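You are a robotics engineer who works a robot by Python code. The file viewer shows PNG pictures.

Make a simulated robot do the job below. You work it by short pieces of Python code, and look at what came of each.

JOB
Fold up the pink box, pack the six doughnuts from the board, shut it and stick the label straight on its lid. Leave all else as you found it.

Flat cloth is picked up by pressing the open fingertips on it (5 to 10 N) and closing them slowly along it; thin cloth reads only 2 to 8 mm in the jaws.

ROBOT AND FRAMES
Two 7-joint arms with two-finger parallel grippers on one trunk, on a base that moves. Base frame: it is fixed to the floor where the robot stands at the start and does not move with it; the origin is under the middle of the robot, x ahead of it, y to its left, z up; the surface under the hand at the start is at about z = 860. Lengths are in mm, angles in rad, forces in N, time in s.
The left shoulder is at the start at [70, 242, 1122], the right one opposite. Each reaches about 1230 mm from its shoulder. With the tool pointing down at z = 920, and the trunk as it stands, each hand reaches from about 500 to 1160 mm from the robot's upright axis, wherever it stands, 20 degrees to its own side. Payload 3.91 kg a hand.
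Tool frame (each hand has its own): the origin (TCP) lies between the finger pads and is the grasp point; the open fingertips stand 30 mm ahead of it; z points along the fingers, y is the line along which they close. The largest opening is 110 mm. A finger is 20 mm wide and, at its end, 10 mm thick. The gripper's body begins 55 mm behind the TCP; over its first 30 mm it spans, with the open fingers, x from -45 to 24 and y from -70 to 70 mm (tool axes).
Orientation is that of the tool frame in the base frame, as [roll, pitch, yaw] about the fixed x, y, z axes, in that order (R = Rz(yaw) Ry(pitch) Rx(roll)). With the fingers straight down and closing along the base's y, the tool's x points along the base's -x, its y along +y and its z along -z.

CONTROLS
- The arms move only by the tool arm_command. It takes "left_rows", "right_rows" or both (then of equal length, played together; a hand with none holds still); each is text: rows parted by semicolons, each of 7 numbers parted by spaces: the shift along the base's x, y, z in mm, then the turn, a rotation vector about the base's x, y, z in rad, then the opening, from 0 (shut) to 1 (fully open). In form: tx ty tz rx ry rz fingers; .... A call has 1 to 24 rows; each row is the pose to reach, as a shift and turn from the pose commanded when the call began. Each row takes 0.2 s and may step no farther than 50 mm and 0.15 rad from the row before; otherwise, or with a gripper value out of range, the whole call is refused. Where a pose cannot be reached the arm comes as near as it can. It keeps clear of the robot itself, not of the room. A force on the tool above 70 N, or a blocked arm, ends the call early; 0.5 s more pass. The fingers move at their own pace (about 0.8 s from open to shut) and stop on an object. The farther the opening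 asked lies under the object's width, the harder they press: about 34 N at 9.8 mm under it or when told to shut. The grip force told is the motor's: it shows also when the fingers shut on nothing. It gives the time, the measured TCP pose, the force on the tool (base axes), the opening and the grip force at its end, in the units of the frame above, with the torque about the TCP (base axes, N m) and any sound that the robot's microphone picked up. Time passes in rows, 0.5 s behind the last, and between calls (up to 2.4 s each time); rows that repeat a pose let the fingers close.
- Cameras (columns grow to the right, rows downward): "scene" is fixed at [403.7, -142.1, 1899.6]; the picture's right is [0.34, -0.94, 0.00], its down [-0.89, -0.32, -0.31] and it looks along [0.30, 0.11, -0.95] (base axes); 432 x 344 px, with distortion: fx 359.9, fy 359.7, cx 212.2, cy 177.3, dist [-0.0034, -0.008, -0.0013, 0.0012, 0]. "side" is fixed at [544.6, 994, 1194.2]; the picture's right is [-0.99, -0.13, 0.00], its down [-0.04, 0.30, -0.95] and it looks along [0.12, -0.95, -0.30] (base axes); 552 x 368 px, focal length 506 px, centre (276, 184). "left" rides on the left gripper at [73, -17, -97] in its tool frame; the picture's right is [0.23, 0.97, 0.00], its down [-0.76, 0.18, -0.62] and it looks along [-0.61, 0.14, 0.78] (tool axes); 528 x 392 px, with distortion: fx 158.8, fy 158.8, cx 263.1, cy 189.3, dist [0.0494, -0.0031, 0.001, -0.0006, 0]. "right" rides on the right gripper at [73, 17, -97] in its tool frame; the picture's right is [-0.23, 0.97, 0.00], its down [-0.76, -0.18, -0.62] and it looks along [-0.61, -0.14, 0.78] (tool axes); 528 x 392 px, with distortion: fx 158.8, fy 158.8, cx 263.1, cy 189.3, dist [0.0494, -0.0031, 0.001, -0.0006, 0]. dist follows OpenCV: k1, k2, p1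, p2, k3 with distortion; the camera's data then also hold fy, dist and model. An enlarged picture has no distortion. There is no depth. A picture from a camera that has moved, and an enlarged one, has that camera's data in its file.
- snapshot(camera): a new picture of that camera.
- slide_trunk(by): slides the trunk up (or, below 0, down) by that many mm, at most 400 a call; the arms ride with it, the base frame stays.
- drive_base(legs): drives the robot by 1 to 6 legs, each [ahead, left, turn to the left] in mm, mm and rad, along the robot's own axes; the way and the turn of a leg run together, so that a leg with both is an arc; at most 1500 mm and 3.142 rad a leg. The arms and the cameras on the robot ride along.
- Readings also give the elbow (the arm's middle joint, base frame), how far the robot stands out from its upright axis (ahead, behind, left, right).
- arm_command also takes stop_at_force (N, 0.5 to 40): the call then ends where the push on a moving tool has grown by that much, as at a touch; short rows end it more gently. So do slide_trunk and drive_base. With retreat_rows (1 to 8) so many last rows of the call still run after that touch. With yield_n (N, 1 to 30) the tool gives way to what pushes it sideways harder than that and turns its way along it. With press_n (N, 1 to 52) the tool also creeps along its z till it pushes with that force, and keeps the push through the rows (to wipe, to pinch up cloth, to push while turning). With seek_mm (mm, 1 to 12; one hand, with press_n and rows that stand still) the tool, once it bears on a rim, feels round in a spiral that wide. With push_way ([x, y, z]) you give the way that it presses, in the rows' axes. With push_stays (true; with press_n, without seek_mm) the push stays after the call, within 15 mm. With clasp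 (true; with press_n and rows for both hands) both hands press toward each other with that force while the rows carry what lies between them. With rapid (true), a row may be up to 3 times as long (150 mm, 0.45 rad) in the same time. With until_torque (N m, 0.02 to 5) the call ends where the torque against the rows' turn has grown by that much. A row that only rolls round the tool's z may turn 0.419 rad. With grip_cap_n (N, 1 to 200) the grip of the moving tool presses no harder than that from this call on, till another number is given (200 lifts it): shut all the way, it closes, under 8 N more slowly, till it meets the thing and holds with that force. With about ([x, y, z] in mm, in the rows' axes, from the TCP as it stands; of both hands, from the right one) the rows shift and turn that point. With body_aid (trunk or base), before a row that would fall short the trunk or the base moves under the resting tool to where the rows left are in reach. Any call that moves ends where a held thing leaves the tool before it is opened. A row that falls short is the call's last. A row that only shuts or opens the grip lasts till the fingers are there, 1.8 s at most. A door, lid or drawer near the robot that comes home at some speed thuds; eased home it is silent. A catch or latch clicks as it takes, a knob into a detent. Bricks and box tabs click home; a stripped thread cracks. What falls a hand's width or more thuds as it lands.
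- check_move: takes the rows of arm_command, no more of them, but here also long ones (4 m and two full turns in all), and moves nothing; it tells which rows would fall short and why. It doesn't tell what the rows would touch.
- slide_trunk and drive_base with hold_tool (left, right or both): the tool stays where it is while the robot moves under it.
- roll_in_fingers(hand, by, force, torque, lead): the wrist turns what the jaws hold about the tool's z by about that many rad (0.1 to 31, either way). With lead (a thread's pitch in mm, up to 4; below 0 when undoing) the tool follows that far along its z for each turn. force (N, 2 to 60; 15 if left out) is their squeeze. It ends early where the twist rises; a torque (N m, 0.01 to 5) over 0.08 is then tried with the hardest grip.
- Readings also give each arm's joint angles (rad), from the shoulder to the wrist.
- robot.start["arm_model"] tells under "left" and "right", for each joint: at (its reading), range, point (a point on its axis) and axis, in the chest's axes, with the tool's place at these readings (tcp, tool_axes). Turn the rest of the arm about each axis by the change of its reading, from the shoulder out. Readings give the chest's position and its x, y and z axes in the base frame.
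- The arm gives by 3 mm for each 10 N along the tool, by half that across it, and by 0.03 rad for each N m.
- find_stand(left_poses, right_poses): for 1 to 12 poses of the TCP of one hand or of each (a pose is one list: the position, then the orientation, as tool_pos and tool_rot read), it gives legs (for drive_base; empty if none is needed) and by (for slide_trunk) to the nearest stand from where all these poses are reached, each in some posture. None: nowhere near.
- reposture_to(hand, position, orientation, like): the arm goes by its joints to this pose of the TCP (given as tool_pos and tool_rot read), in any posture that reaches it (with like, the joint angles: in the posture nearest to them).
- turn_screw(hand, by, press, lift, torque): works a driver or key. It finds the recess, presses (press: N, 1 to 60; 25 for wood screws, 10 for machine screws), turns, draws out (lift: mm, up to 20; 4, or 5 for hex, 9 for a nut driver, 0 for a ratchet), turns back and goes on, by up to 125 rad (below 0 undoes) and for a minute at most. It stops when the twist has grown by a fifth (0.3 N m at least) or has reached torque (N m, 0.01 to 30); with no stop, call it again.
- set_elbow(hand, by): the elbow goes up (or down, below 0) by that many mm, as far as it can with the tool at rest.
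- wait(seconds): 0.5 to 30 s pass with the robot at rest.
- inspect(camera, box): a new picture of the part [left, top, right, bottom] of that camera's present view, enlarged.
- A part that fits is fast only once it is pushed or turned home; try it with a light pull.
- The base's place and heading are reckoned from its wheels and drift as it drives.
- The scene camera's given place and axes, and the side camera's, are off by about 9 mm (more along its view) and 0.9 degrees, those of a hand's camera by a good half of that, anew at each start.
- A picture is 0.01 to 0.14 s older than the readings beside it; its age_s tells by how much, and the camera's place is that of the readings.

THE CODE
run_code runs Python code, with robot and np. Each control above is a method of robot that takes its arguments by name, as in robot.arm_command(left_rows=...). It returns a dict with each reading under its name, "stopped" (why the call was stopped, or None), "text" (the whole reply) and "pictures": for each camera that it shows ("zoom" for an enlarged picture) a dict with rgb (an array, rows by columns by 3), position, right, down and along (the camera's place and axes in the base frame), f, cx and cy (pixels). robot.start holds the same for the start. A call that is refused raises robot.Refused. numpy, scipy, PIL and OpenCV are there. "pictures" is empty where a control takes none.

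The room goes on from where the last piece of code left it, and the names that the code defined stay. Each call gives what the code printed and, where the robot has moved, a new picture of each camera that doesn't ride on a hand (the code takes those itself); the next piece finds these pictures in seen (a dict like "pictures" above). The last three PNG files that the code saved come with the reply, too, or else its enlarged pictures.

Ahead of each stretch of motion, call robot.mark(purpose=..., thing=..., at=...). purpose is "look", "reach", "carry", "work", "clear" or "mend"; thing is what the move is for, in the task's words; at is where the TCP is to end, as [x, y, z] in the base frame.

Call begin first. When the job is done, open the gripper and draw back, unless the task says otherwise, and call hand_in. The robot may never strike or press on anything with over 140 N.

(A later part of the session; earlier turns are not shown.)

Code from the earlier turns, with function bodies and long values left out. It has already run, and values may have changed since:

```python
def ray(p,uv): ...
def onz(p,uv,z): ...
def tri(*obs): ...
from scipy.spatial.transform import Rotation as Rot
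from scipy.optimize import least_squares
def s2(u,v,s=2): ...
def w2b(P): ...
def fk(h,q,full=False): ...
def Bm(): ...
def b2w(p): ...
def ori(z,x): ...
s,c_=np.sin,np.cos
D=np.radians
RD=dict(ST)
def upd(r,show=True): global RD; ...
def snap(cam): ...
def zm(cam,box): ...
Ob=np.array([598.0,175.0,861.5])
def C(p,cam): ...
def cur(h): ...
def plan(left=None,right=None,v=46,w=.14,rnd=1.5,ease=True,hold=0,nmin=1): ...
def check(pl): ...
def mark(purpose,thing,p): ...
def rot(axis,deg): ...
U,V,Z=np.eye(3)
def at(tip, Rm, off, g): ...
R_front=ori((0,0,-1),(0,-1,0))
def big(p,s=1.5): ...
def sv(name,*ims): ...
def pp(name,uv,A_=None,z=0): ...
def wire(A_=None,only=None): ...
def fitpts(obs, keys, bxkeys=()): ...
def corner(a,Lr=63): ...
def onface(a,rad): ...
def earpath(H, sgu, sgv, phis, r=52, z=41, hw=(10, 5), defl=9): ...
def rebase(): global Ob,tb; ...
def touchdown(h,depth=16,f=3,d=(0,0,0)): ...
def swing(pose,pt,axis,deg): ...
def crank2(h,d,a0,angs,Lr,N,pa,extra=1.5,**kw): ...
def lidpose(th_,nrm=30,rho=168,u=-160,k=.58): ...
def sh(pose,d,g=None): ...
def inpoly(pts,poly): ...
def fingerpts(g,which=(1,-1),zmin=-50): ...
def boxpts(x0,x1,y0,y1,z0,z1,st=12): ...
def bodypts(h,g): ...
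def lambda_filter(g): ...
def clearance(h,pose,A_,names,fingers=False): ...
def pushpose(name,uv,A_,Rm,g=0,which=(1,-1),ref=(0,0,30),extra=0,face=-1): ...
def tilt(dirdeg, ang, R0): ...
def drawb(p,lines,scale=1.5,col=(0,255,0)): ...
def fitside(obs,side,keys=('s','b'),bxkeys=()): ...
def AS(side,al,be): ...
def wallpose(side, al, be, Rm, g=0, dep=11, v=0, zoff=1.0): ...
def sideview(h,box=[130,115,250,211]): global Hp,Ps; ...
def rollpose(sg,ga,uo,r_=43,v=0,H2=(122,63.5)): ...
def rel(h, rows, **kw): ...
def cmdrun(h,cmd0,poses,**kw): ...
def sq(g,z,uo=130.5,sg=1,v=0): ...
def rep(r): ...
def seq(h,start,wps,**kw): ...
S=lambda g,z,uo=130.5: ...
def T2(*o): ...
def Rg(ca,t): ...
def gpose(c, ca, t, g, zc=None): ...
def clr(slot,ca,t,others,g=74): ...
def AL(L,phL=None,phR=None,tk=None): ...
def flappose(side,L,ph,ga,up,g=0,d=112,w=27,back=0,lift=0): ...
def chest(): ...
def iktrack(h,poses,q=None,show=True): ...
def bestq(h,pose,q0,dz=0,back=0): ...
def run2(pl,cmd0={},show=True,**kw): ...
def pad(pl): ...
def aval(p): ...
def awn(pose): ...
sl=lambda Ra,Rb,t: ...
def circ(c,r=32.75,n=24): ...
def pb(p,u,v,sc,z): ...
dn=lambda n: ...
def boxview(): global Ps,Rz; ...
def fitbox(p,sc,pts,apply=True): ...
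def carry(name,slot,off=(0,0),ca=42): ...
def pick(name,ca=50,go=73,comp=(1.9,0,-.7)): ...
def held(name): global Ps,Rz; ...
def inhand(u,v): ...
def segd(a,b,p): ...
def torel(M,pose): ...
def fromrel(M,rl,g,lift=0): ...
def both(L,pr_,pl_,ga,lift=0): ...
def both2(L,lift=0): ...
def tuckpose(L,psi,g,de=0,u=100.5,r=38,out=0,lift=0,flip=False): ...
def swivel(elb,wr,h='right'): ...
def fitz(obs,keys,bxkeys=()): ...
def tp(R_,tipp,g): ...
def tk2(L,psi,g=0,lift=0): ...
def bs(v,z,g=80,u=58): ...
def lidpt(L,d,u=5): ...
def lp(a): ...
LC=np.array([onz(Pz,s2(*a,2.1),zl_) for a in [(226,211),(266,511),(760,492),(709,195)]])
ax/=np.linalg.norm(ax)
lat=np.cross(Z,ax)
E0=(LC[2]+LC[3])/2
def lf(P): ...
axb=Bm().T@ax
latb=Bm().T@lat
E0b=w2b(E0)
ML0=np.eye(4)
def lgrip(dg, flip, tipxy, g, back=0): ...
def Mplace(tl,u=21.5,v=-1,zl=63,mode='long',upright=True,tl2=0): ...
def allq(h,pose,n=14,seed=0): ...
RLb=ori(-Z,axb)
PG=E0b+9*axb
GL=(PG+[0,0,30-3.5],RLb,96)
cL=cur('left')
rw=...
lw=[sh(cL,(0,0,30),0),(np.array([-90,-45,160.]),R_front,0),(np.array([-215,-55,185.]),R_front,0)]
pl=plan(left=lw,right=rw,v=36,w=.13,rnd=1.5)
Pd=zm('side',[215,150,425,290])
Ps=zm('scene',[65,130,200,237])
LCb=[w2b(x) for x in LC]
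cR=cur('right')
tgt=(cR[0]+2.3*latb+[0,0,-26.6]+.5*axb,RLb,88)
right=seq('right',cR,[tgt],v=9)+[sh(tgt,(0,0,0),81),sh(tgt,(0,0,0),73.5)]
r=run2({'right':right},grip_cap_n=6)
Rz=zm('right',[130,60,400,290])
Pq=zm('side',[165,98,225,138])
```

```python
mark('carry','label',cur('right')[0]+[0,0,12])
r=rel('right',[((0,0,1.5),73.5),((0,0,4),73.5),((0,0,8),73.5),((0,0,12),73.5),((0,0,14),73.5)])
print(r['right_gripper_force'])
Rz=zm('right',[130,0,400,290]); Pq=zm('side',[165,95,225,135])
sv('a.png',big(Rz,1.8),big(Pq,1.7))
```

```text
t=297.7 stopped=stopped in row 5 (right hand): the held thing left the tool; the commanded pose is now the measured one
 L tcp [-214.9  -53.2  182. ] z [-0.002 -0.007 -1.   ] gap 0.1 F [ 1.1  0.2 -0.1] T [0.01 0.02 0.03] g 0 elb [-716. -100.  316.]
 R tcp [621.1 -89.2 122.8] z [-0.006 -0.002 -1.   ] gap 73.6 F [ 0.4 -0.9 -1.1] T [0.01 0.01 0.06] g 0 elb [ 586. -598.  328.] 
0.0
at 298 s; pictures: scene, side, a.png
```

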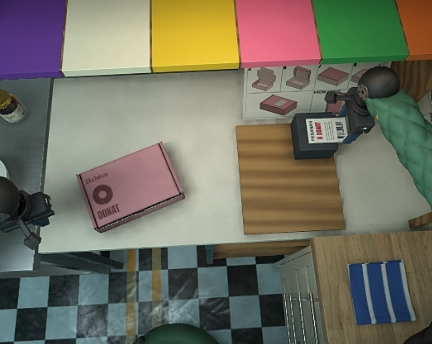

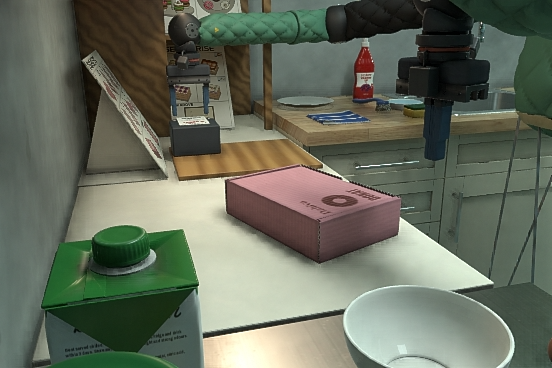

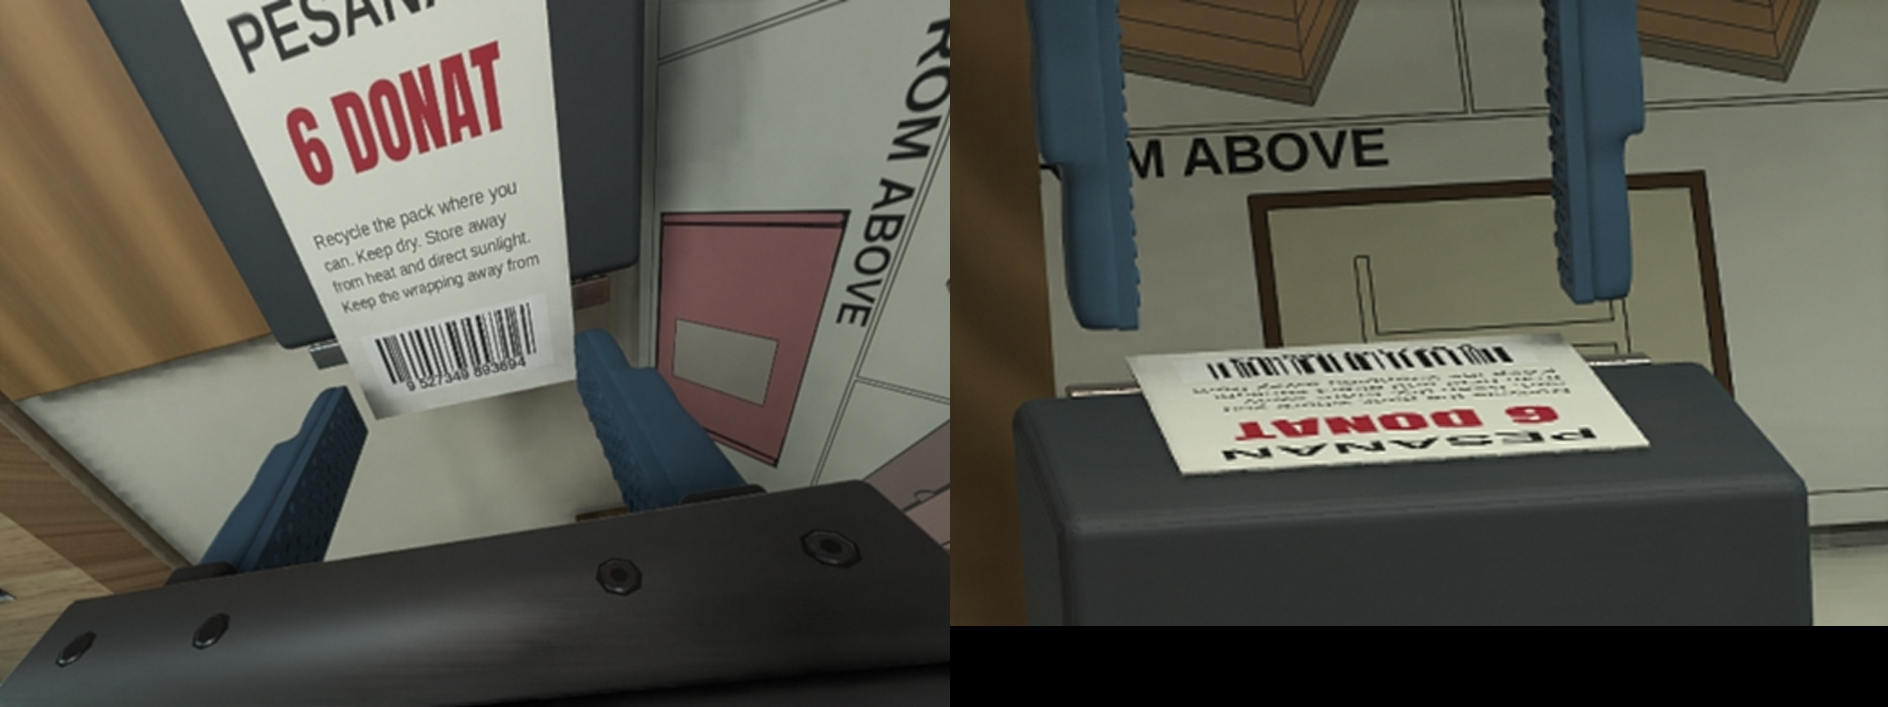

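```python
cR=cur('right'); tgt=(np.r_[cR[0][:2],105.0],RLb,86)
right=[sh(cR,(0,0,0),86)]+seq('right',sh(cR,(0,0,0),86),[tgt],v=8)+[sh(tgt,(0,0,0),80),sh(tgt,(0,0,0),69)]
mark('mend','label',tgt[0])
r=run2({'right':right},grip_cap_n=15)
z0=cur('right')[0].copy()
r=rel('right',[((0,0,1.5),69),((0,0,3.5),69),((0,0,5),69),((0,0,5),69),((0,0,5),69)])
print(np.round(cur('right')[0]-z0,1),r['right_gripper_force'])
Rz=zm('right',[130,0,400,290]); Pq=zm('side',[165,95,225,135])
sv('a.png',big(Rz,1.8),big(Pq,1.7))
```

```text
t=301.0 stopped=stopped in row 6 (right hand): the held thing left the tool; the commanded pose is now the measured one
 L tcp [-214.8  -53.1  181.8] z [-0.002 -0.008 -1.   ] gap 0.1 F [-0.2 -0.2 -0.2] T [-0.02  0.02 -0.02] g 0 elb [-713. -102.  314.]
 R tcp [620.2 -88.7 106.4] z [ 0.002 -0.003 -1.   ] gap 68.7 F [-0.6 -0.1 -0. ] T [ 0.02 -0.01  0.  ] g 0 elb [ 587. -596.  322.] 
t=302.1 stopped=None
 L tcp [-214.8  -53.1  181.9] z [-0.002 -0.007 -1.   ] gap 0.1 F [-0.1 -0.2  0. ] T [-0.02  0.03  0.  ] g 0 elb [-715. -100.  315.]
 R tcp [620.2 -88.8 112.6] z [ 0.002 -0.003 -1.   ] gap 68.7 F [ 0.3  0.3 -0.4] T [ 0.    0.   -0.03] g 0 elb [ 585. -597.  322.] 
[-0.1 -0.1  6.2] 0.1
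at 302 s; pictures: scene, side, a.png
```

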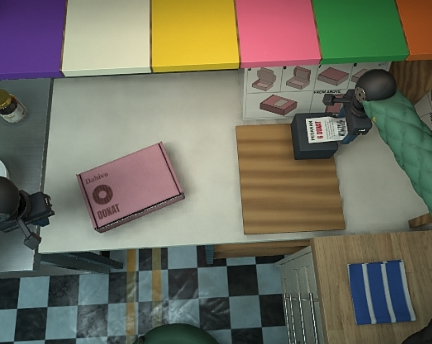

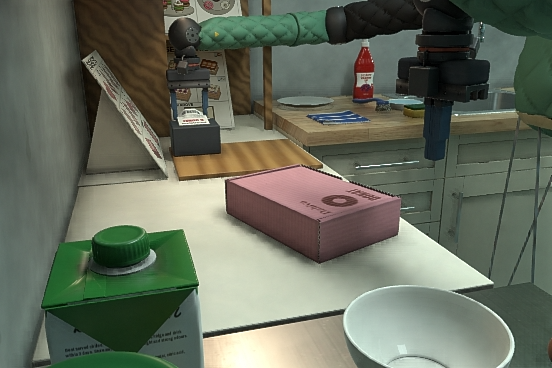

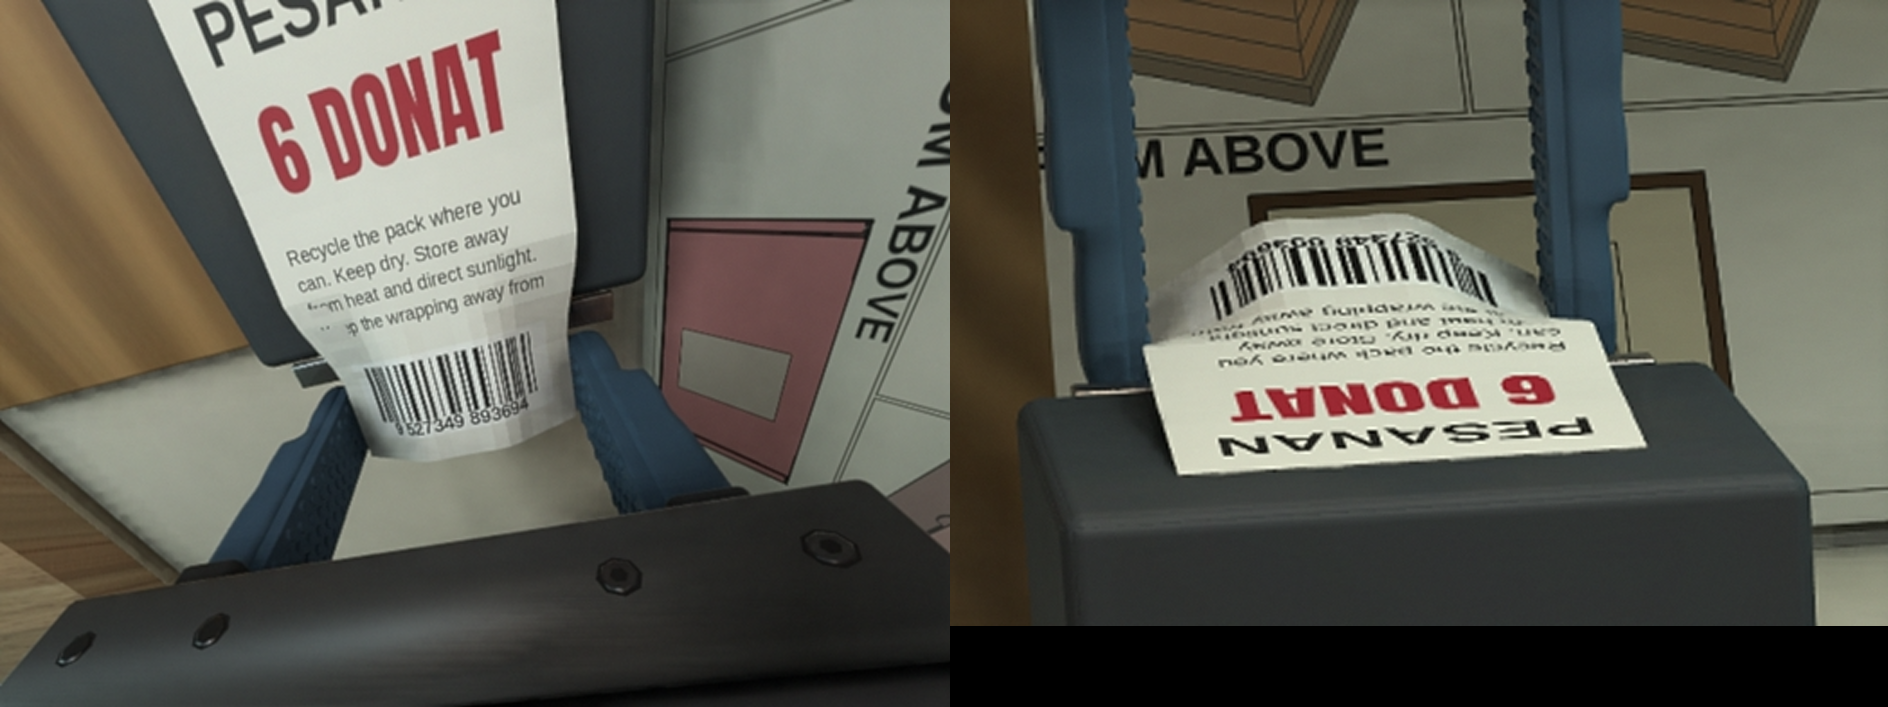

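```python
mark('mend','label',cur('right')[0]+[0,0,-5])
r=rel('right',[((0,0,-3),69),((0,0,-5.5),73),((0,0,-5.5),78),((0,0,-5.5),90),((0,0,-5.5),96)])
Rz=zm('right',[130,0,400,290]); Pq=zm('side',[165,95,225,135]); Pz=zm('scene',[288,102,360,160])
sv('a.png',big(Rz,1.8),big(Pq,1.7)); sv('b.png',drawb(Pz,[LCb+LCb[:1]],2.1))
```

```text
t=303.8 stopped=None
 L tcp [-214.8  -53.1  181.9] z [-0.002 -0.007 -1.   ] gap 0.1 F [-0.2  0.1 -0.2] T [ 0.02  0.01 -0.02] g 0 elb [-715. -100.  315.]
 R tcp [619.5 -88.8 106.1] z [ 0.003  0.004 -1.   ] gap 95.6 F [-0.   0.1 -0. ] T [ 0.02 -0.01 -0.01] g 0 elb [ 581. -598.  321.]
at 304 s; pictures: scene, side, a.png, b.png
```

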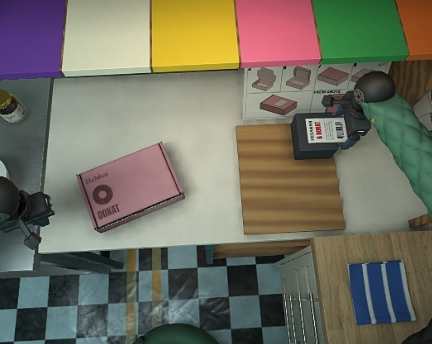

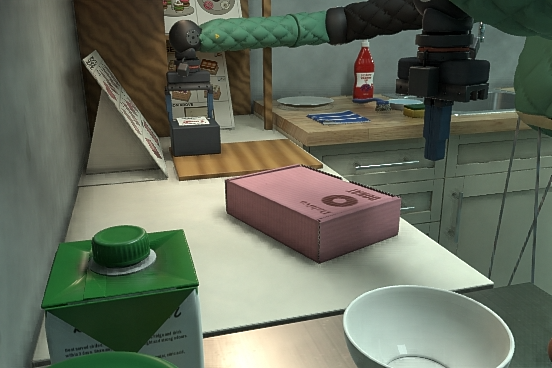

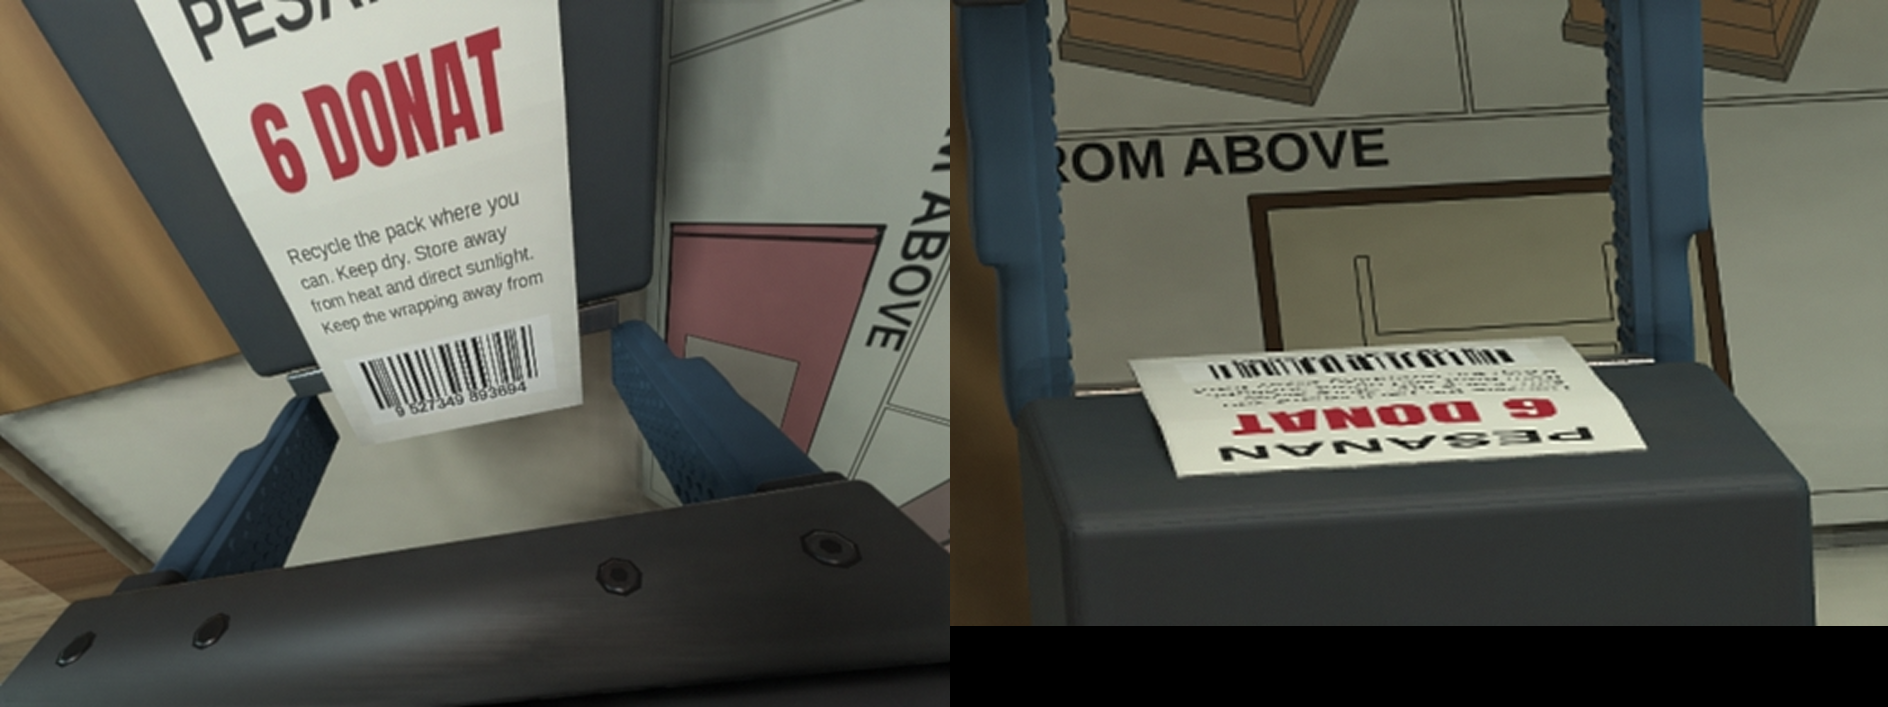

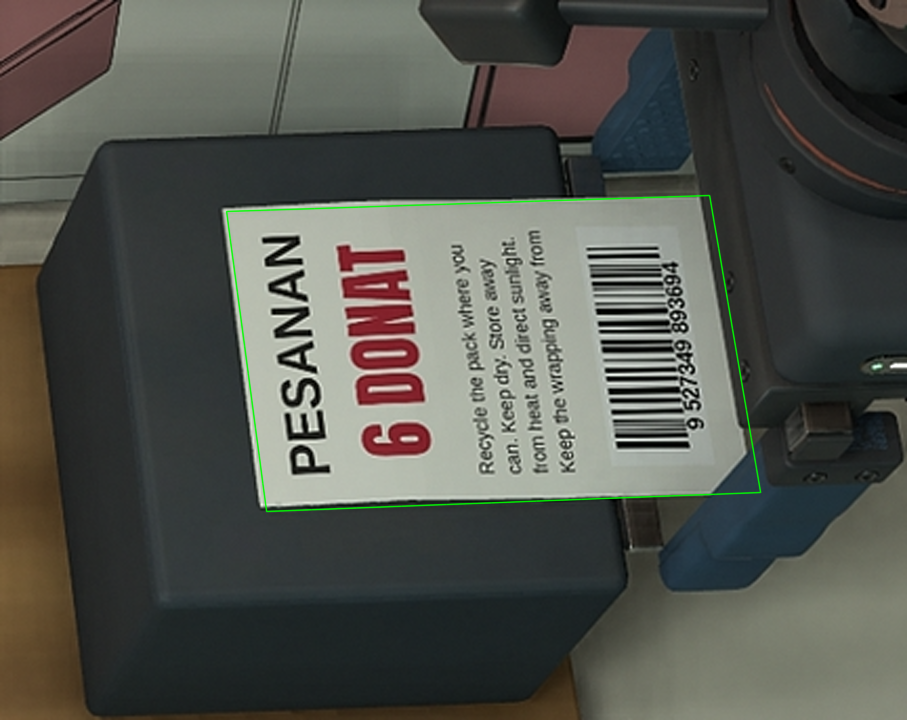

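```python
Pq=zm('side',[140,0,320,160]); Pw=zm('scene',[340,55,432,250]); Rp=snap('right')
sv('a.png',big(Pq,1.8),big(Pw,2.0)); sv('b.png',big(Rp,2))
```

```text
at 304 s; pictures: a.png, b.png
```

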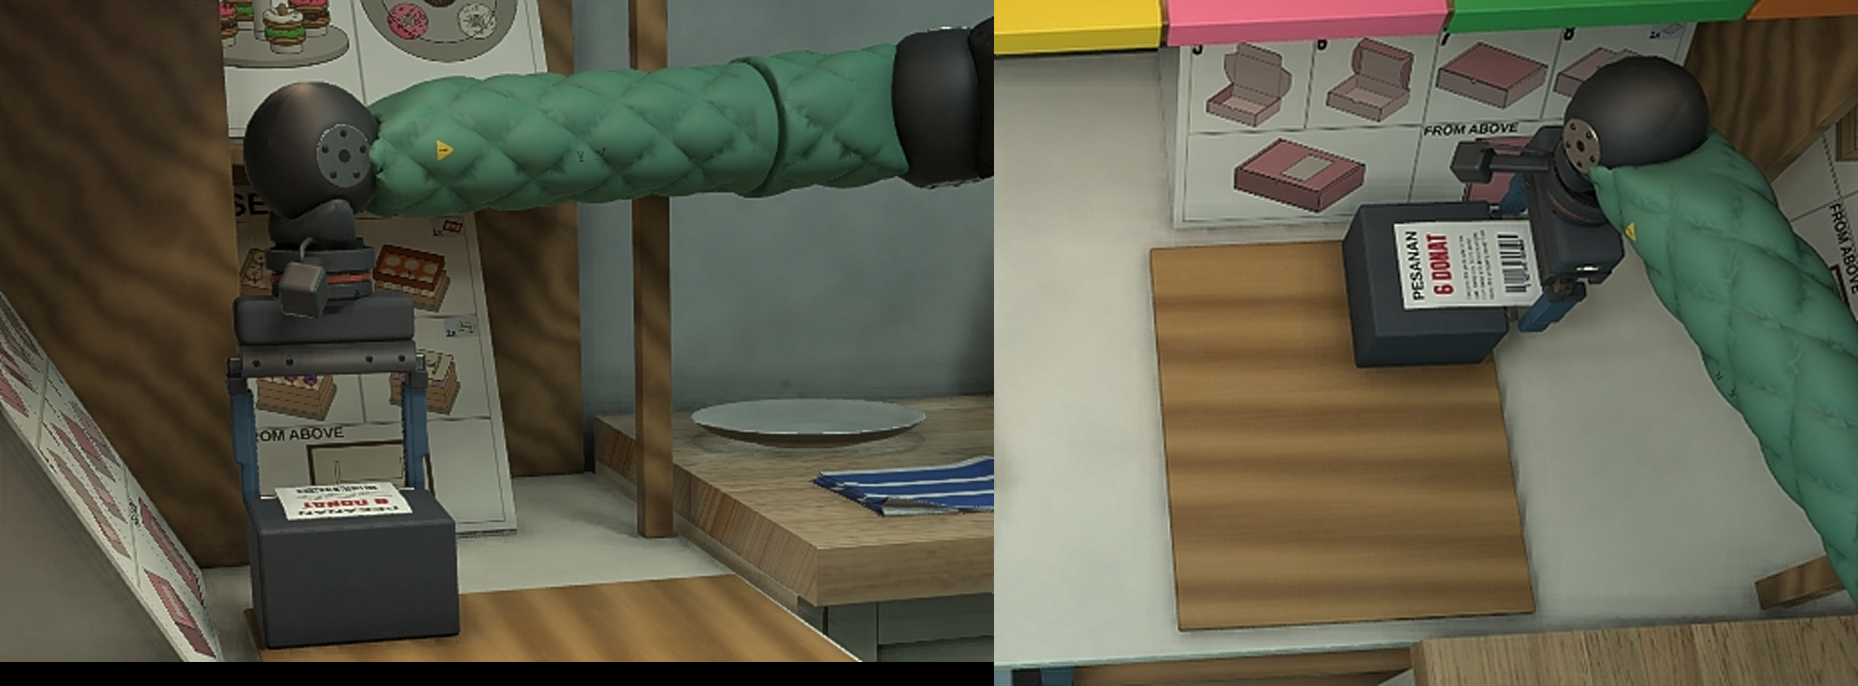

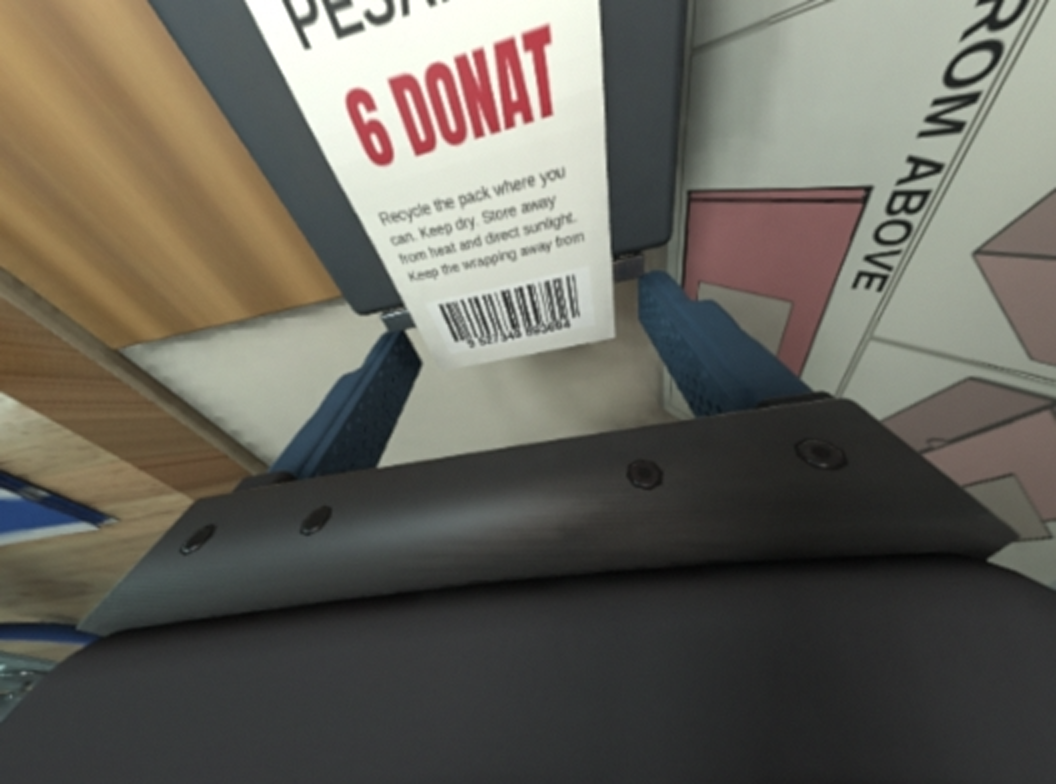

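```python
for n,q in [('panel foot',(248,566)),('post L',(642,537)),('post R',(672,535)),('card foot',(515,531)),('back panel',(582,473))]:
    print(n,lf(onz(Pq,s2(*q,1.8),Ob[2]-2)))
print('post tri',lf(tri((Pq,s2(642,537,1.8)),(Pw,s2(1757-994,583,2)))[0]),lf(tri((Pq,s2(672,535,1.8)),(Pw,s2(1761-994,610,2)))[0]))
sd=C(robot.start['pictures']['side'],'side')
for px in[(166,35),(166,40),(260,33),(260,39)]:
    r_=ray(sd,px); o=sd['position']
    print(px,[lf(o+r_*((a_-(o-E0)@ax)/(r_@ax))) for a_ in(-174,-230)])
OBS=[((-200,274,-90),(-172,304,700)),((-195,-400,-90),(-172,-48,700)),((-450,-50,195),(-172,290,230)),((-450,-50,-90),(-235,200,200)),((-1000,295,-900),(190,1200,-38))]
def obsd(P,r):
    Q=(np.atleast_2d(P)-E0b)@ML0[:3,:3]
    return [int(round((np.linalg.norm(np.maximum(np.maximum(np.array(a)-Q,Q-np.array(b)),0),axis=1)-r).min())) for a,b in OBS]
def armd(wr,el):
    t=np.linspace(0,1,25); return obsd(wr+t[:,None]*(el-wr),np.where(t<.08,44,np.where(t>.88,66,40+14*np.minimum(t/.4,1))))
def endgrip(dg,tau,g,camL,tipxyz=(15,3,0),back=0):
    Q=rot(np.array([0,1.,0]),tau); z=Q@np.array([c_(D(dg)),-s(D(dg)),0]); n=Q@Z; x=np.cross(n,z)*(1 if camL else -1)
    p,R,_=at(np.array(tipxyz,float)-back*z,ori(z,x),(0,0,30),g); return (p,R)
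def solve_sw(h,pose,sw,q0,S_shift=(0,0,0)):
    c,Rc=chest(); c=c+Bm()@np.array(S_shift,float); p,R,g=pose; P=Rc.T@(b2w(p)-c); Rm=Rc.T@Bm()@R; S=w2b(c+Rc@fk(h,np.zeros(7),True)[2][1])
    def rs(q):
        p_,r_,pts,_=fk(h,q,True); el=w2b(c+Rc@pts[3]); wr=w2b(c+Rc@pts[5])
        a=(wr-S)/np.linalg.norm(wr-S); e=el-S; e=e-a*(e@a); d0=-Z+a*a[2]; d0/=np.linalg.norm(d0); d1=np.cross(d0,a)
        if d1[0]<0: d1=-d1
        return np.r_[(P-p_)/100,Rot.from_matrix(Rm@r_.T).as_rotvec(),np.arctan2(e@d1,e@d0)-D(sw)]
    so=least_squares(rs,q0,max_nfev=80); q=so.x.copy()
    if q[5]<0: q[5]*=-1; q[4]+=np.pi; q[6]+=np.pi
    q[4:]=(q[4:]+np.pi)%(2*np.pi)-np.pi
    pts=fk(h,q,True)[2]; return q,w2b(c+Rc@pts[3]),w2b(c+Rc@pts[5]),so.cost
q0=np.array(RD['right_joint angles']); print(q0)
for shift in(0,200):
  for dg,tau in((25,30),(35,30),(45,30)):
    pose=fromrel(ML0,endgrip(dg,tau,0,True),0)
    for sw in(80,100,125):
        q,el,wr,c=solve_sw('right',pose,sw,[1.2,1.3,-1.3,1.5,-.6,1.2,0],shift*axb)
        print(shift,dg,tau,sw,np.round(q,2),'elb',lf(b2w(el)),'wr',lf(b2w(wr)),armd(wr,el),'' if c<1e-5 else 'X')
    M=Mplace(0); pose=fromrel(M,endgrip(dg,40,0,True,(15,3,15)),0)
    for sw in(80,100):
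        q,el,wr,c=solve_sw('right',pose,sw,[1.2,.8,-1.5,2,-2.4,1.4,0],shift*axb); print('     place',sw,np.round(q,2),np.round(wr),'' if c<1e-5 else 'X')
```

```text
panel foot [-159.5  -50.7  -86. ]
post L [-169.8  252.6  -86. ]
post R [-169.8  276.8  -86. ]
card foot [-224.2  162.1  -86. ]
back panel [-464.8  269.   -86. ]
post tri [-173.   254.8  -87.3] [-170.9  277.9  -86.5]
(166, 35) [array([-174. ,  -38.3,  212.7]), array([-230. ,  -35.1,  211.4])]
(166, 40) [array([-174. ,  -39.4,  198.6]), array([-230. ,  -36.2,  196.9])]
(260, 33) [array([-174. ,  243.7,  213.5]), array([-230. ,  256.9,  212.3])]
(260, 39) [array([-174. ,  243.3,  195.9]), array([-230. ,  256.5,  194. ])]
[ 1.065  1.236 -1.105  1.527 -1.737  1.536 -1.213]
0 25 30 80 [ 0.28  1.24 -0.33  1.41 -0.81  1.04  3.09] elb [-151.2  593.6  153.3] wr [-157.8   95.9   99.6] [-37, 101, 22, 31, 105] 
0 25 30 100 [ 0.91  1.41 -1.22  1.41 -0.42  0.91  2.86] elb [-169.1  571.1  256.7] wr [-157.8   95.9   99.6] [-45, 101, -22, 27, 143] 
0 25 30 125 [ 2.08  1.28 -2.72  1.41  0.15  0.87  2.48] elb [-149.6  513.4  375.8] wr [-157.8   96.    99.6] [-36, 101, -36, 30, 178] 
     place 80 [ 1.17  0.57 -1.62  2.23 -2.91  1.9  -0.1 ] [ -75. -196.  206.] 
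     place 100 [ 1.51  0.5  -1.97  2.23 -2.69  1.79  0.22] [ -75. -196.  206.] 
0 35 30 80 [ 0.08  1.24 -0.16  1.52 -0.83  0.83  3.11] elb [-156.   626.6  144.6] wr [-141.2  129.1   90.1] [-26, 136, 39, 46, 95] 
0 35 30 100 [ 0.62  1.44 -0.95  1.52 -0.37  0.69  2.81] elb [-176.9  600.8  254.1] wr [-141.2  129.2   90. ] [-36, 136, -4, 42, 127] 
0 35 30 125 [ 2.2   1.31 -2.84  1.52  0.33  0.68  2.32] elb [-158.6  536.7  380.3] wr [-141.2  129.2   90. ] [-30, 136, -29, 44, 156] 
     place 80 [ 1.18  0.49 -1.65  2.17 -2.92  2.08 -0.08] [-108. -181.  194.] 
     place 100 [ 1.5   0.42 -1.97  2.17 -2.63  1.97  0.26] [-108. -181.  194.] 
0 45 30 80 [-0.07  1.22 -0.03  1.61 -0.87  0.62  3.13] elb [-157.4  654.5  134.9] wr [-119.9  158.5   77.7] [-9, 169, 59, 68, 82] 
0 45 30 100 [ 3.4   1.69 -3.75  1.61 -0.27  0.47  2.71] elb [-181.6  624.7  249.4] wr [-119.9  158.6   77.7] [-19, 169, 20, 64, 109] 
0 45 30 125 [ 2.29  1.34 -2.95  1.61  0.62  0.53  2.04] elb [-164.9  554.2  381.2] wr [-119.9  158.6   77.7] [-18, 169, -14, 65, 132] 
     place 80 [ 1.18  0.43 -1.67  2.1  -2.93  2.25 -0.06] [-137. -162.  178.] 
     place 100 [ 1.48  0.35 -1.98  2.1  -2.56  2.13  0.29] [-137. -162.  178.] 
200 25 30 80 [ 0.6   1.23 -0.57  0.88 -0.72  1.41  2.83] elb [ 59.2 540.7 175. ] wr [-157.8   95.9   99.6] [40, 101, 51, 33, 116] 
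200 25 30 100 [ 0.99  1.32 -1.26  0.88 -0.38  1.33  2.7 ] elb [ 47.9 530.6 238.6] wr [-157.8   96.    99.6] [37, 101, 40, 33, 140] 
200 25 30 125 [ 1.65  1.28 -2.3   0.88  0.07  1.3   2.5 ] elb [ 55.9 495.9 311.7] wr [-157.8   96.    99.6] [45, 101, 31, 33, 166] 
     place 80 [ 0.89  1.01 -1.34  2.4  -3.01  1.64 -0.31] [ -75. -196.  206.] 
     place 100 [ 1.47  0.98 -1.98  2.4  -2.9   1.58  0.01] [ -75. -196.  206.] 
200 35 30 80 [ 0.33  1.25 -0.31  1.03 -0.68  1.19  2.85] elb [ 47.1 587.1 163.7] wr [-141.2  129.2   90. ] [35, 136, 65, 50, 102] 
200 35 30 100 [ 0.74  1.39 -1.02  1.03 -0.31  1.1   2.68] elb [ 32.5 574.3 239.1] wr [-141.2  129.2   90. ] [33, 136, 52, 50, 125] 
200 35 30 125 [ 1.8   1.35 -2.44  1.03  0.18  1.09  2.43] elb [ 40.2 531.7 325.9] wr [-141.2  129.2   90. ] [38, 136, 40, 50, 148] 
     place 80 [ 0.96  0.93 -1.43  2.36 -3.07  1.86 -0.27] [-108. -181.  194.] 
     place 100 [ 1.46  0.88 -1.99  2.36 -2.88  1.8   0.07] [-108. -181.  194.] 
200 45 30 80 [ 0.08  1.25 -0.09  1.16 -0.65  0.97  2.85] elb [ 41.3 626.6 152.1] wr [-119.9  158.6   77.7] [40, 169, 84, 71, 87] 
200 45 30 100 [ 3.52  1.72 -3.81  1.16 -0.23  0.88  2.62] elb [ 23.2 611.1 237. ] wr [-119.9  158.6   77.7] [37, 169, 67, 71, 107] 
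200 45 30 125 [ 5.11  1.74 -5.76  1.16  0.33  0.9   2.31] elb [ 29.7 561.2 334.8] wr [-119.9  158.6   77.7] [42, 169, 54, 71, 127] 
     place 80 [ 1.    0.85 -1.5   2.31 -3.11  2.05 -0.25] [-137. -162.  178.] 
     place 100 [ 1.45  0.79 -2.    2.31 -2.84  2.    0.11] [-137. -162.  178.]
at 304 s; pictures: none, as the robot has not moved
```

```python
OBS[0]=((-200,252,-90),(-169,280,700)); OBS[1]=((-195,-400,-90),(-159,-48,700))
for shift in(200,240):
 for dg in(15,25):
  pose=fromrel(ML0,endgrip(dg,30,0,False),0)
  for sw in(80,100):
    q,el,wr,c=solve_sw('right',pose,sw,[1.0,1.3,-1.2,.9,-.6,1.2,0],shift*axb)
    P=bodypts('right',30)@pose[1].T+pose[0]
    print(shift,dg,sw,np.round(q,2),armd(wr,el),obsd(P,0),'' if c<1e-5 else 'X')
  for tau in(50,60,70):
    pose=fromrel(Mplace(0),endgrip(dg,tau,0,False,(15,3,20)),0)
    for sw in(80,100):
        q,el,wr,c=solve_sw('right',pose,sw,[1.2,.8,-1.5,2,-2.4,1.4,-2.5],shift*axb); print('     place',tau,sw,np.round(q,2),np.round(wr),np.round(el),'' if c<1e-5 else 'X')
```

```text
200 15 80 [ 0.85  1.17 -0.8   0.7  -0.76  1.64 -0.35] [45, 64, 41, 22, 131] [143, 9, 41, 17, 227] 
200 15 100 [ 1.13  1.22 -1.39  0.7  -0.44  1.57 -0.45] [44, 64, 34, 22, 153] [143, 9, 41, 17, 227] 
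     place 50 80 [ 0.91  1.06 -1.23  2.39 -2.7   1.5   2.69] [ -39. -180.  246.] [ 369. -471.  234.] 
     place 50 100 [ 1.55  1.05 -1.96  2.39 -2.64  1.35  2.99] [ -39. -180.  246.] [ 381. -414.  386.] 
     place 60 80 [ 0.99  1.03 -1.26  2.34 -2.49  1.59  2.63] [ -39. -149.  267.] [ 366. -444.  247.] 
     place 60 100 [ 1.6   1.02 -1.94  2.34 -2.4   1.37  2.88] [ -39. -149.  267.] [ 375. -397.  401.] 
     place 70 80 [ 1.06  0.99 -1.28  2.28 -2.3   1.67  2.57] [ -39. -116.  283.] [ 360. -417.  258.] 
     place 70 100 [ 1.63  0.99 -1.92  2.28 -2.19  1.42  2.78] [ -39. -116.  283.] [ 368. -378.  411.] 
200 25 80 [ 0.6   1.23 -0.56  0.88 -0.72  1.41 -0.31] [29, 100, 51, 33, 116] [108, 27, 48, 29, 194] 
200 25 100 [ 0.99  1.32 -1.26  0.88 -0.38  1.33 -0.44] [27, 100, 40, 33, 140] [108, 27, 48, 29, 194] 
     place 50 80 [ 0.98  0.99 -1.34  2.37 -2.79  1.71  2.75] [ -75. -171.  236.] [ 355. -429.  229.] 
     place 50 100 [ 1.53  0.96 -1.96  2.38 -2.66  1.58  3.06] [ -75. -171.  236.] [ 363. -368.  379.] 
     place 60 80 [ 1.04  0.96 -1.34  2.33 -2.59  1.78  2.69] [ -75. -143.  256.] [ 351. -406.  242.] 
     place 60 100 [ 1.57  0.94 -1.94  2.33 -2.45  1.58  2.96] [ -75. -143.  256.] [ 357. -356.  394.] 
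     place 70 80 [ 1.09  0.93 -1.35  2.28 -2.41  1.85  2.62] [ -75. -111.  270.] [ 345. -384.  252.] 
     place 70 100 [ 1.6   0.91 -1.92  2.28 -2.25  1.61  2.85] [ -75. -111.  270.] [ 350. -341.  404.] 
240 15 80 [ 1.02  1.1  -0.95  0.43 -0.78  1.76 -0.45] [72, 64, 42, 22, 142] [143, 9, 41, 17, 227] 
240 15 100 [ 1.17  1.12 -1.42  0.43 -0.45  1.72 -0.52] [71, 64, 41, 22, 154] [143, 9, 41, 17, 227] 
     place 50 80 [ 0.78  1.13 -1.09  2.39 -2.69  1.44  2.62] [ -39. -179.  246.] [ 341. -506.  234.] 
     place 50 100 [ 1.55  1.15 -1.95  2.39 -2.65  1.29  2.93] [ -39. -180.  246.] [ 358. -451.  386.] 
     place 60 80 [ 0.89  1.11 -1.15  2.35 -2.49  1.54  2.56] [ -39. -149.  267.] [ 340. -477.  247.] 
     place 60 100 [ 1.6   1.11 -1.95  2.35 -2.41  1.33  2.81] [ -39. -149.  267.] [ 354. -430.  401.] 
     place 70 80 [ 0.99  1.07 -1.2   2.29 -2.3   1.64  2.5 ] [ -39. -116.  283.] [ 336. -447.  258.] 
     place 70 100 [ 1.63  1.07 -1.93  2.29 -2.2   1.39  2.71] [ -39. -116.  283.] [ 347. -408.  411.] 
240 25 80 [ 0.75  1.2  -0.7   0.71 -0.71  1.51 -0.37] [45, 100, 51, 33, 120] [108, 27, 48, 29, 194] 
240 25 100 [ 1.05  1.27 -1.31  0.71 -0.37  1.44 -0.48] [44, 100, 47, 33, 140] [108, 27, 48, 29, 194] 
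     place 50 80 [ 0.87  1.07 -1.23  2.39 -2.8   1.65  2.69] [ -75. -171.  236.] [ 331. -465.  229.] 
     place 50 100 [ 1.53  1.06 -1.96  2.39 -2.69  1.52  3.  ] [ -75. -171.  236.] [ 345. -404.  379.] 
     place 60 80 [ 0.96  1.04 -1.25  2.35 -2.6   1.73  2.62] [ -75. -143.  256.] [ 329. -439.  241.] 
     place 60 100 [ 1.57  1.03 -1.95  2.35 -2.47  1.54  2.89] [ -75. -143.  256.] [ 339. -388.  393.] 
     place 70 80 [ 1.03  1.01 -1.27  2.29 -2.42  1.81  2.56] [ -75. -111.  270.] [ 324. -414.  251.] 
     place 70 100 [ 1.6   1.   -1.93  2.29 -2.28  1.58  2.79] [ -75. -111.  270.] [ 332. -370.  403.]
at 304 s; pictures: none, as the robot has not moved
```

```python
cR=cur('right'); tg=sh(cR,(0,0,42),96)
mark('clear','label',tg[0])
r=run2(plan(right=[tg],v=16))
hd=RD['robot x, y, heading'][2]; d=220*ax
leg=[float(d[0]*np.cos(hd)+d[1]*np.sin(hd)),float(-d[0]*np.sin(hd)+d[1]*np.cos(hd)),0.0]; print(leg)
mark('reach','label',tg[0])
r=upd(robot.drive_base(legs=[leg],hold_tool='both'))
print(RD['robot x, y, heading'],RD['right_joint angles'],RD['left_joint angles'])
Rz=zm('right',[110,0,420,290]); Lp=snap('left')
sv('a.png',drawb(Rz,[LCb+LCb[:1]],1.8),drawb(Lp,wire(AL(90,88,88,88),only=['F','B','sL','sR']),1.6))
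```

```text
t=305.0 stopped=None
 L tcp [-214.8  -53.1  181.9] z [-0.002 -0.007 -1.   ] gap 0.1 F [-0.1  0.5 -0.3] T [ 0.01  0.02 -0.02] g 0 elb [-716. -102.  313.]
 R tcp [619.1 -88.9 147.9] z [ 0.003  0.004 -1.   ] gap 95.6 F [ 0.6 -0.   0.8] T [0.01 0.   0.  ] g 0 elb [ 590. -597.  332.] 
[22.77352443968168, 218.81811301762755, 0.0]
t=310.2 stopped=None
 L tcp [-212.1  -53.4  182.4] z [-0.002 -0.009 -1.   ] gap 0.1 F [ 0.1 -0.1 -0.2] T [ 0.01  0.01 -0.05] g 0 elb [-702.   56.  290.]
 R tcp [621.2 -93.6 148.7] z [ 0.004 -0.001 -1.   ] gap 95.6 F [-0.   0.3 -0.3] T [-0.02 -0.02 -0.03] g 0 elb [ 383. -548.  347.] 
[-117.5, 81.5, 0.489] [1.122, 1.29, -1.07, 1.168, -1.717, 1.574, -1.621] [1.314, 0.449, -1.374, 2.117, 1.414, -1.756, 1.874]
at 310 s; pictures: scene, side, a.png
```

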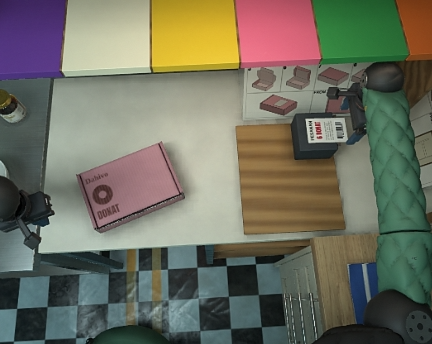

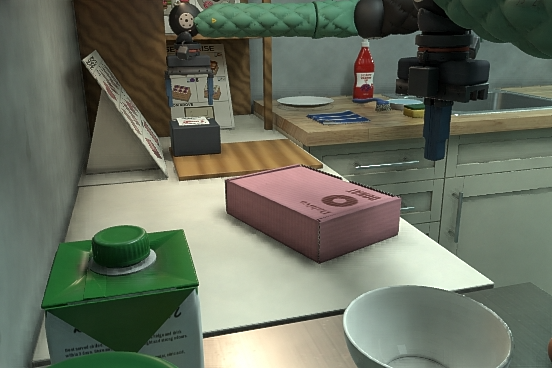

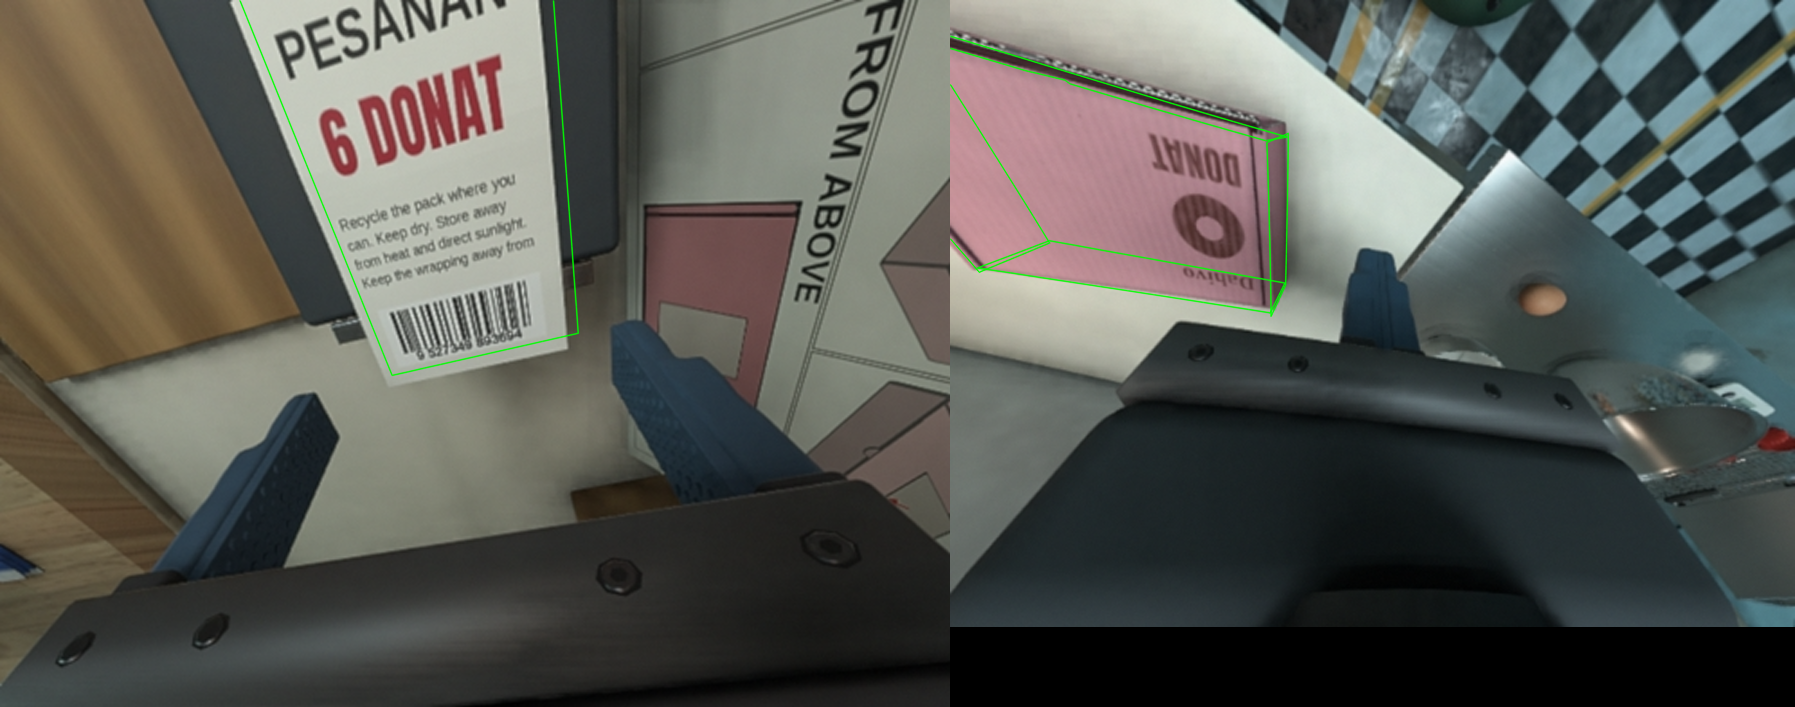

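```python
c1,c2,c3=[onz(Rz,s2(*q,1.8),Ob[2]+83.3) for q in[(387,386),(568,348),(232,3)]]
print('label end',lf(c1),lf(c2),lf(c3))
Ps=zm('scene',[65,130,200,237]); Lz=zm('left',[0,0,260,220])
sv('a.png',big(Lz,1.8),big(Ps,2.2))
```

```text
label end [-4.7 41.8 -0.7] [ -5.7 -33.8  -0.7] [106.8  40.5  -0.7]
at 310 s; pictures: a.png
```

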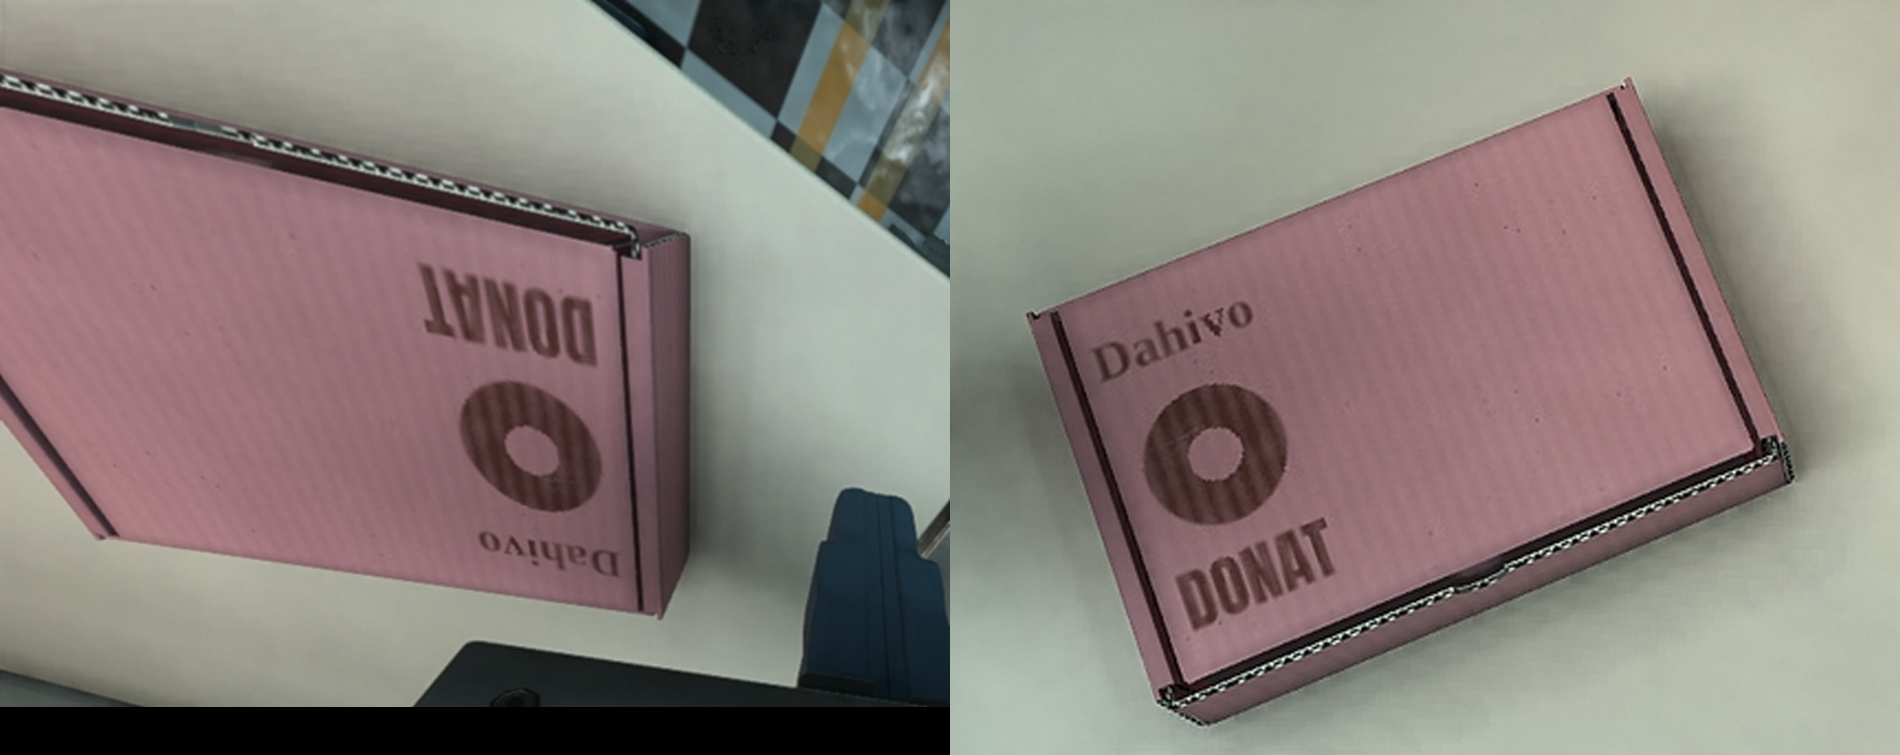

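```python
prs=[((614,247),(1183,684),63),((637,610),(1060,313),66),((117,536),(1606,96),66),((531,450),(1217,453),64.5)]
Xs=[];Ys=[]
for a,b,z in prs:
    y=onz(Lz,s2(*a,1.8),Ob[2]+z); x=onz(Ps,s2(b[0]-950,b[1],2.2),Ob[2]+z); Xs.append(x);Ys.append(y); print(np.round(w2b(x),1),np.round(w2b(y),1))
print('lid FR',np.round(pb(Ps,1753-950,452,2.2,63),1))
dbox=np.mean(np.array(Ys)-np.array(Xs),0); print('box drift',Bm().T@dbox)
dlab=-3.9*ax+2.8*lat; print('label drift',Bm().T@dlab)
```

```text
[-119.1  -89.2   63. ] [-115.3  -91.    63. ]
[-121.4   72.2   66. ] [-119.2   69.    66. ]
[112.2  79.4  66. ] [113.6  76.3  66. ]
[-80.3  -6.5  64.5] [-77.8  -9.2  64.5]
lid FR [115.3 -84.7  63. ]
box drift [ 2.497 -2.681  0.   ]
label drift [ 2.727 -3.952 -0.   ]
at 310 s; pictures: none, as the robot has not moved
```

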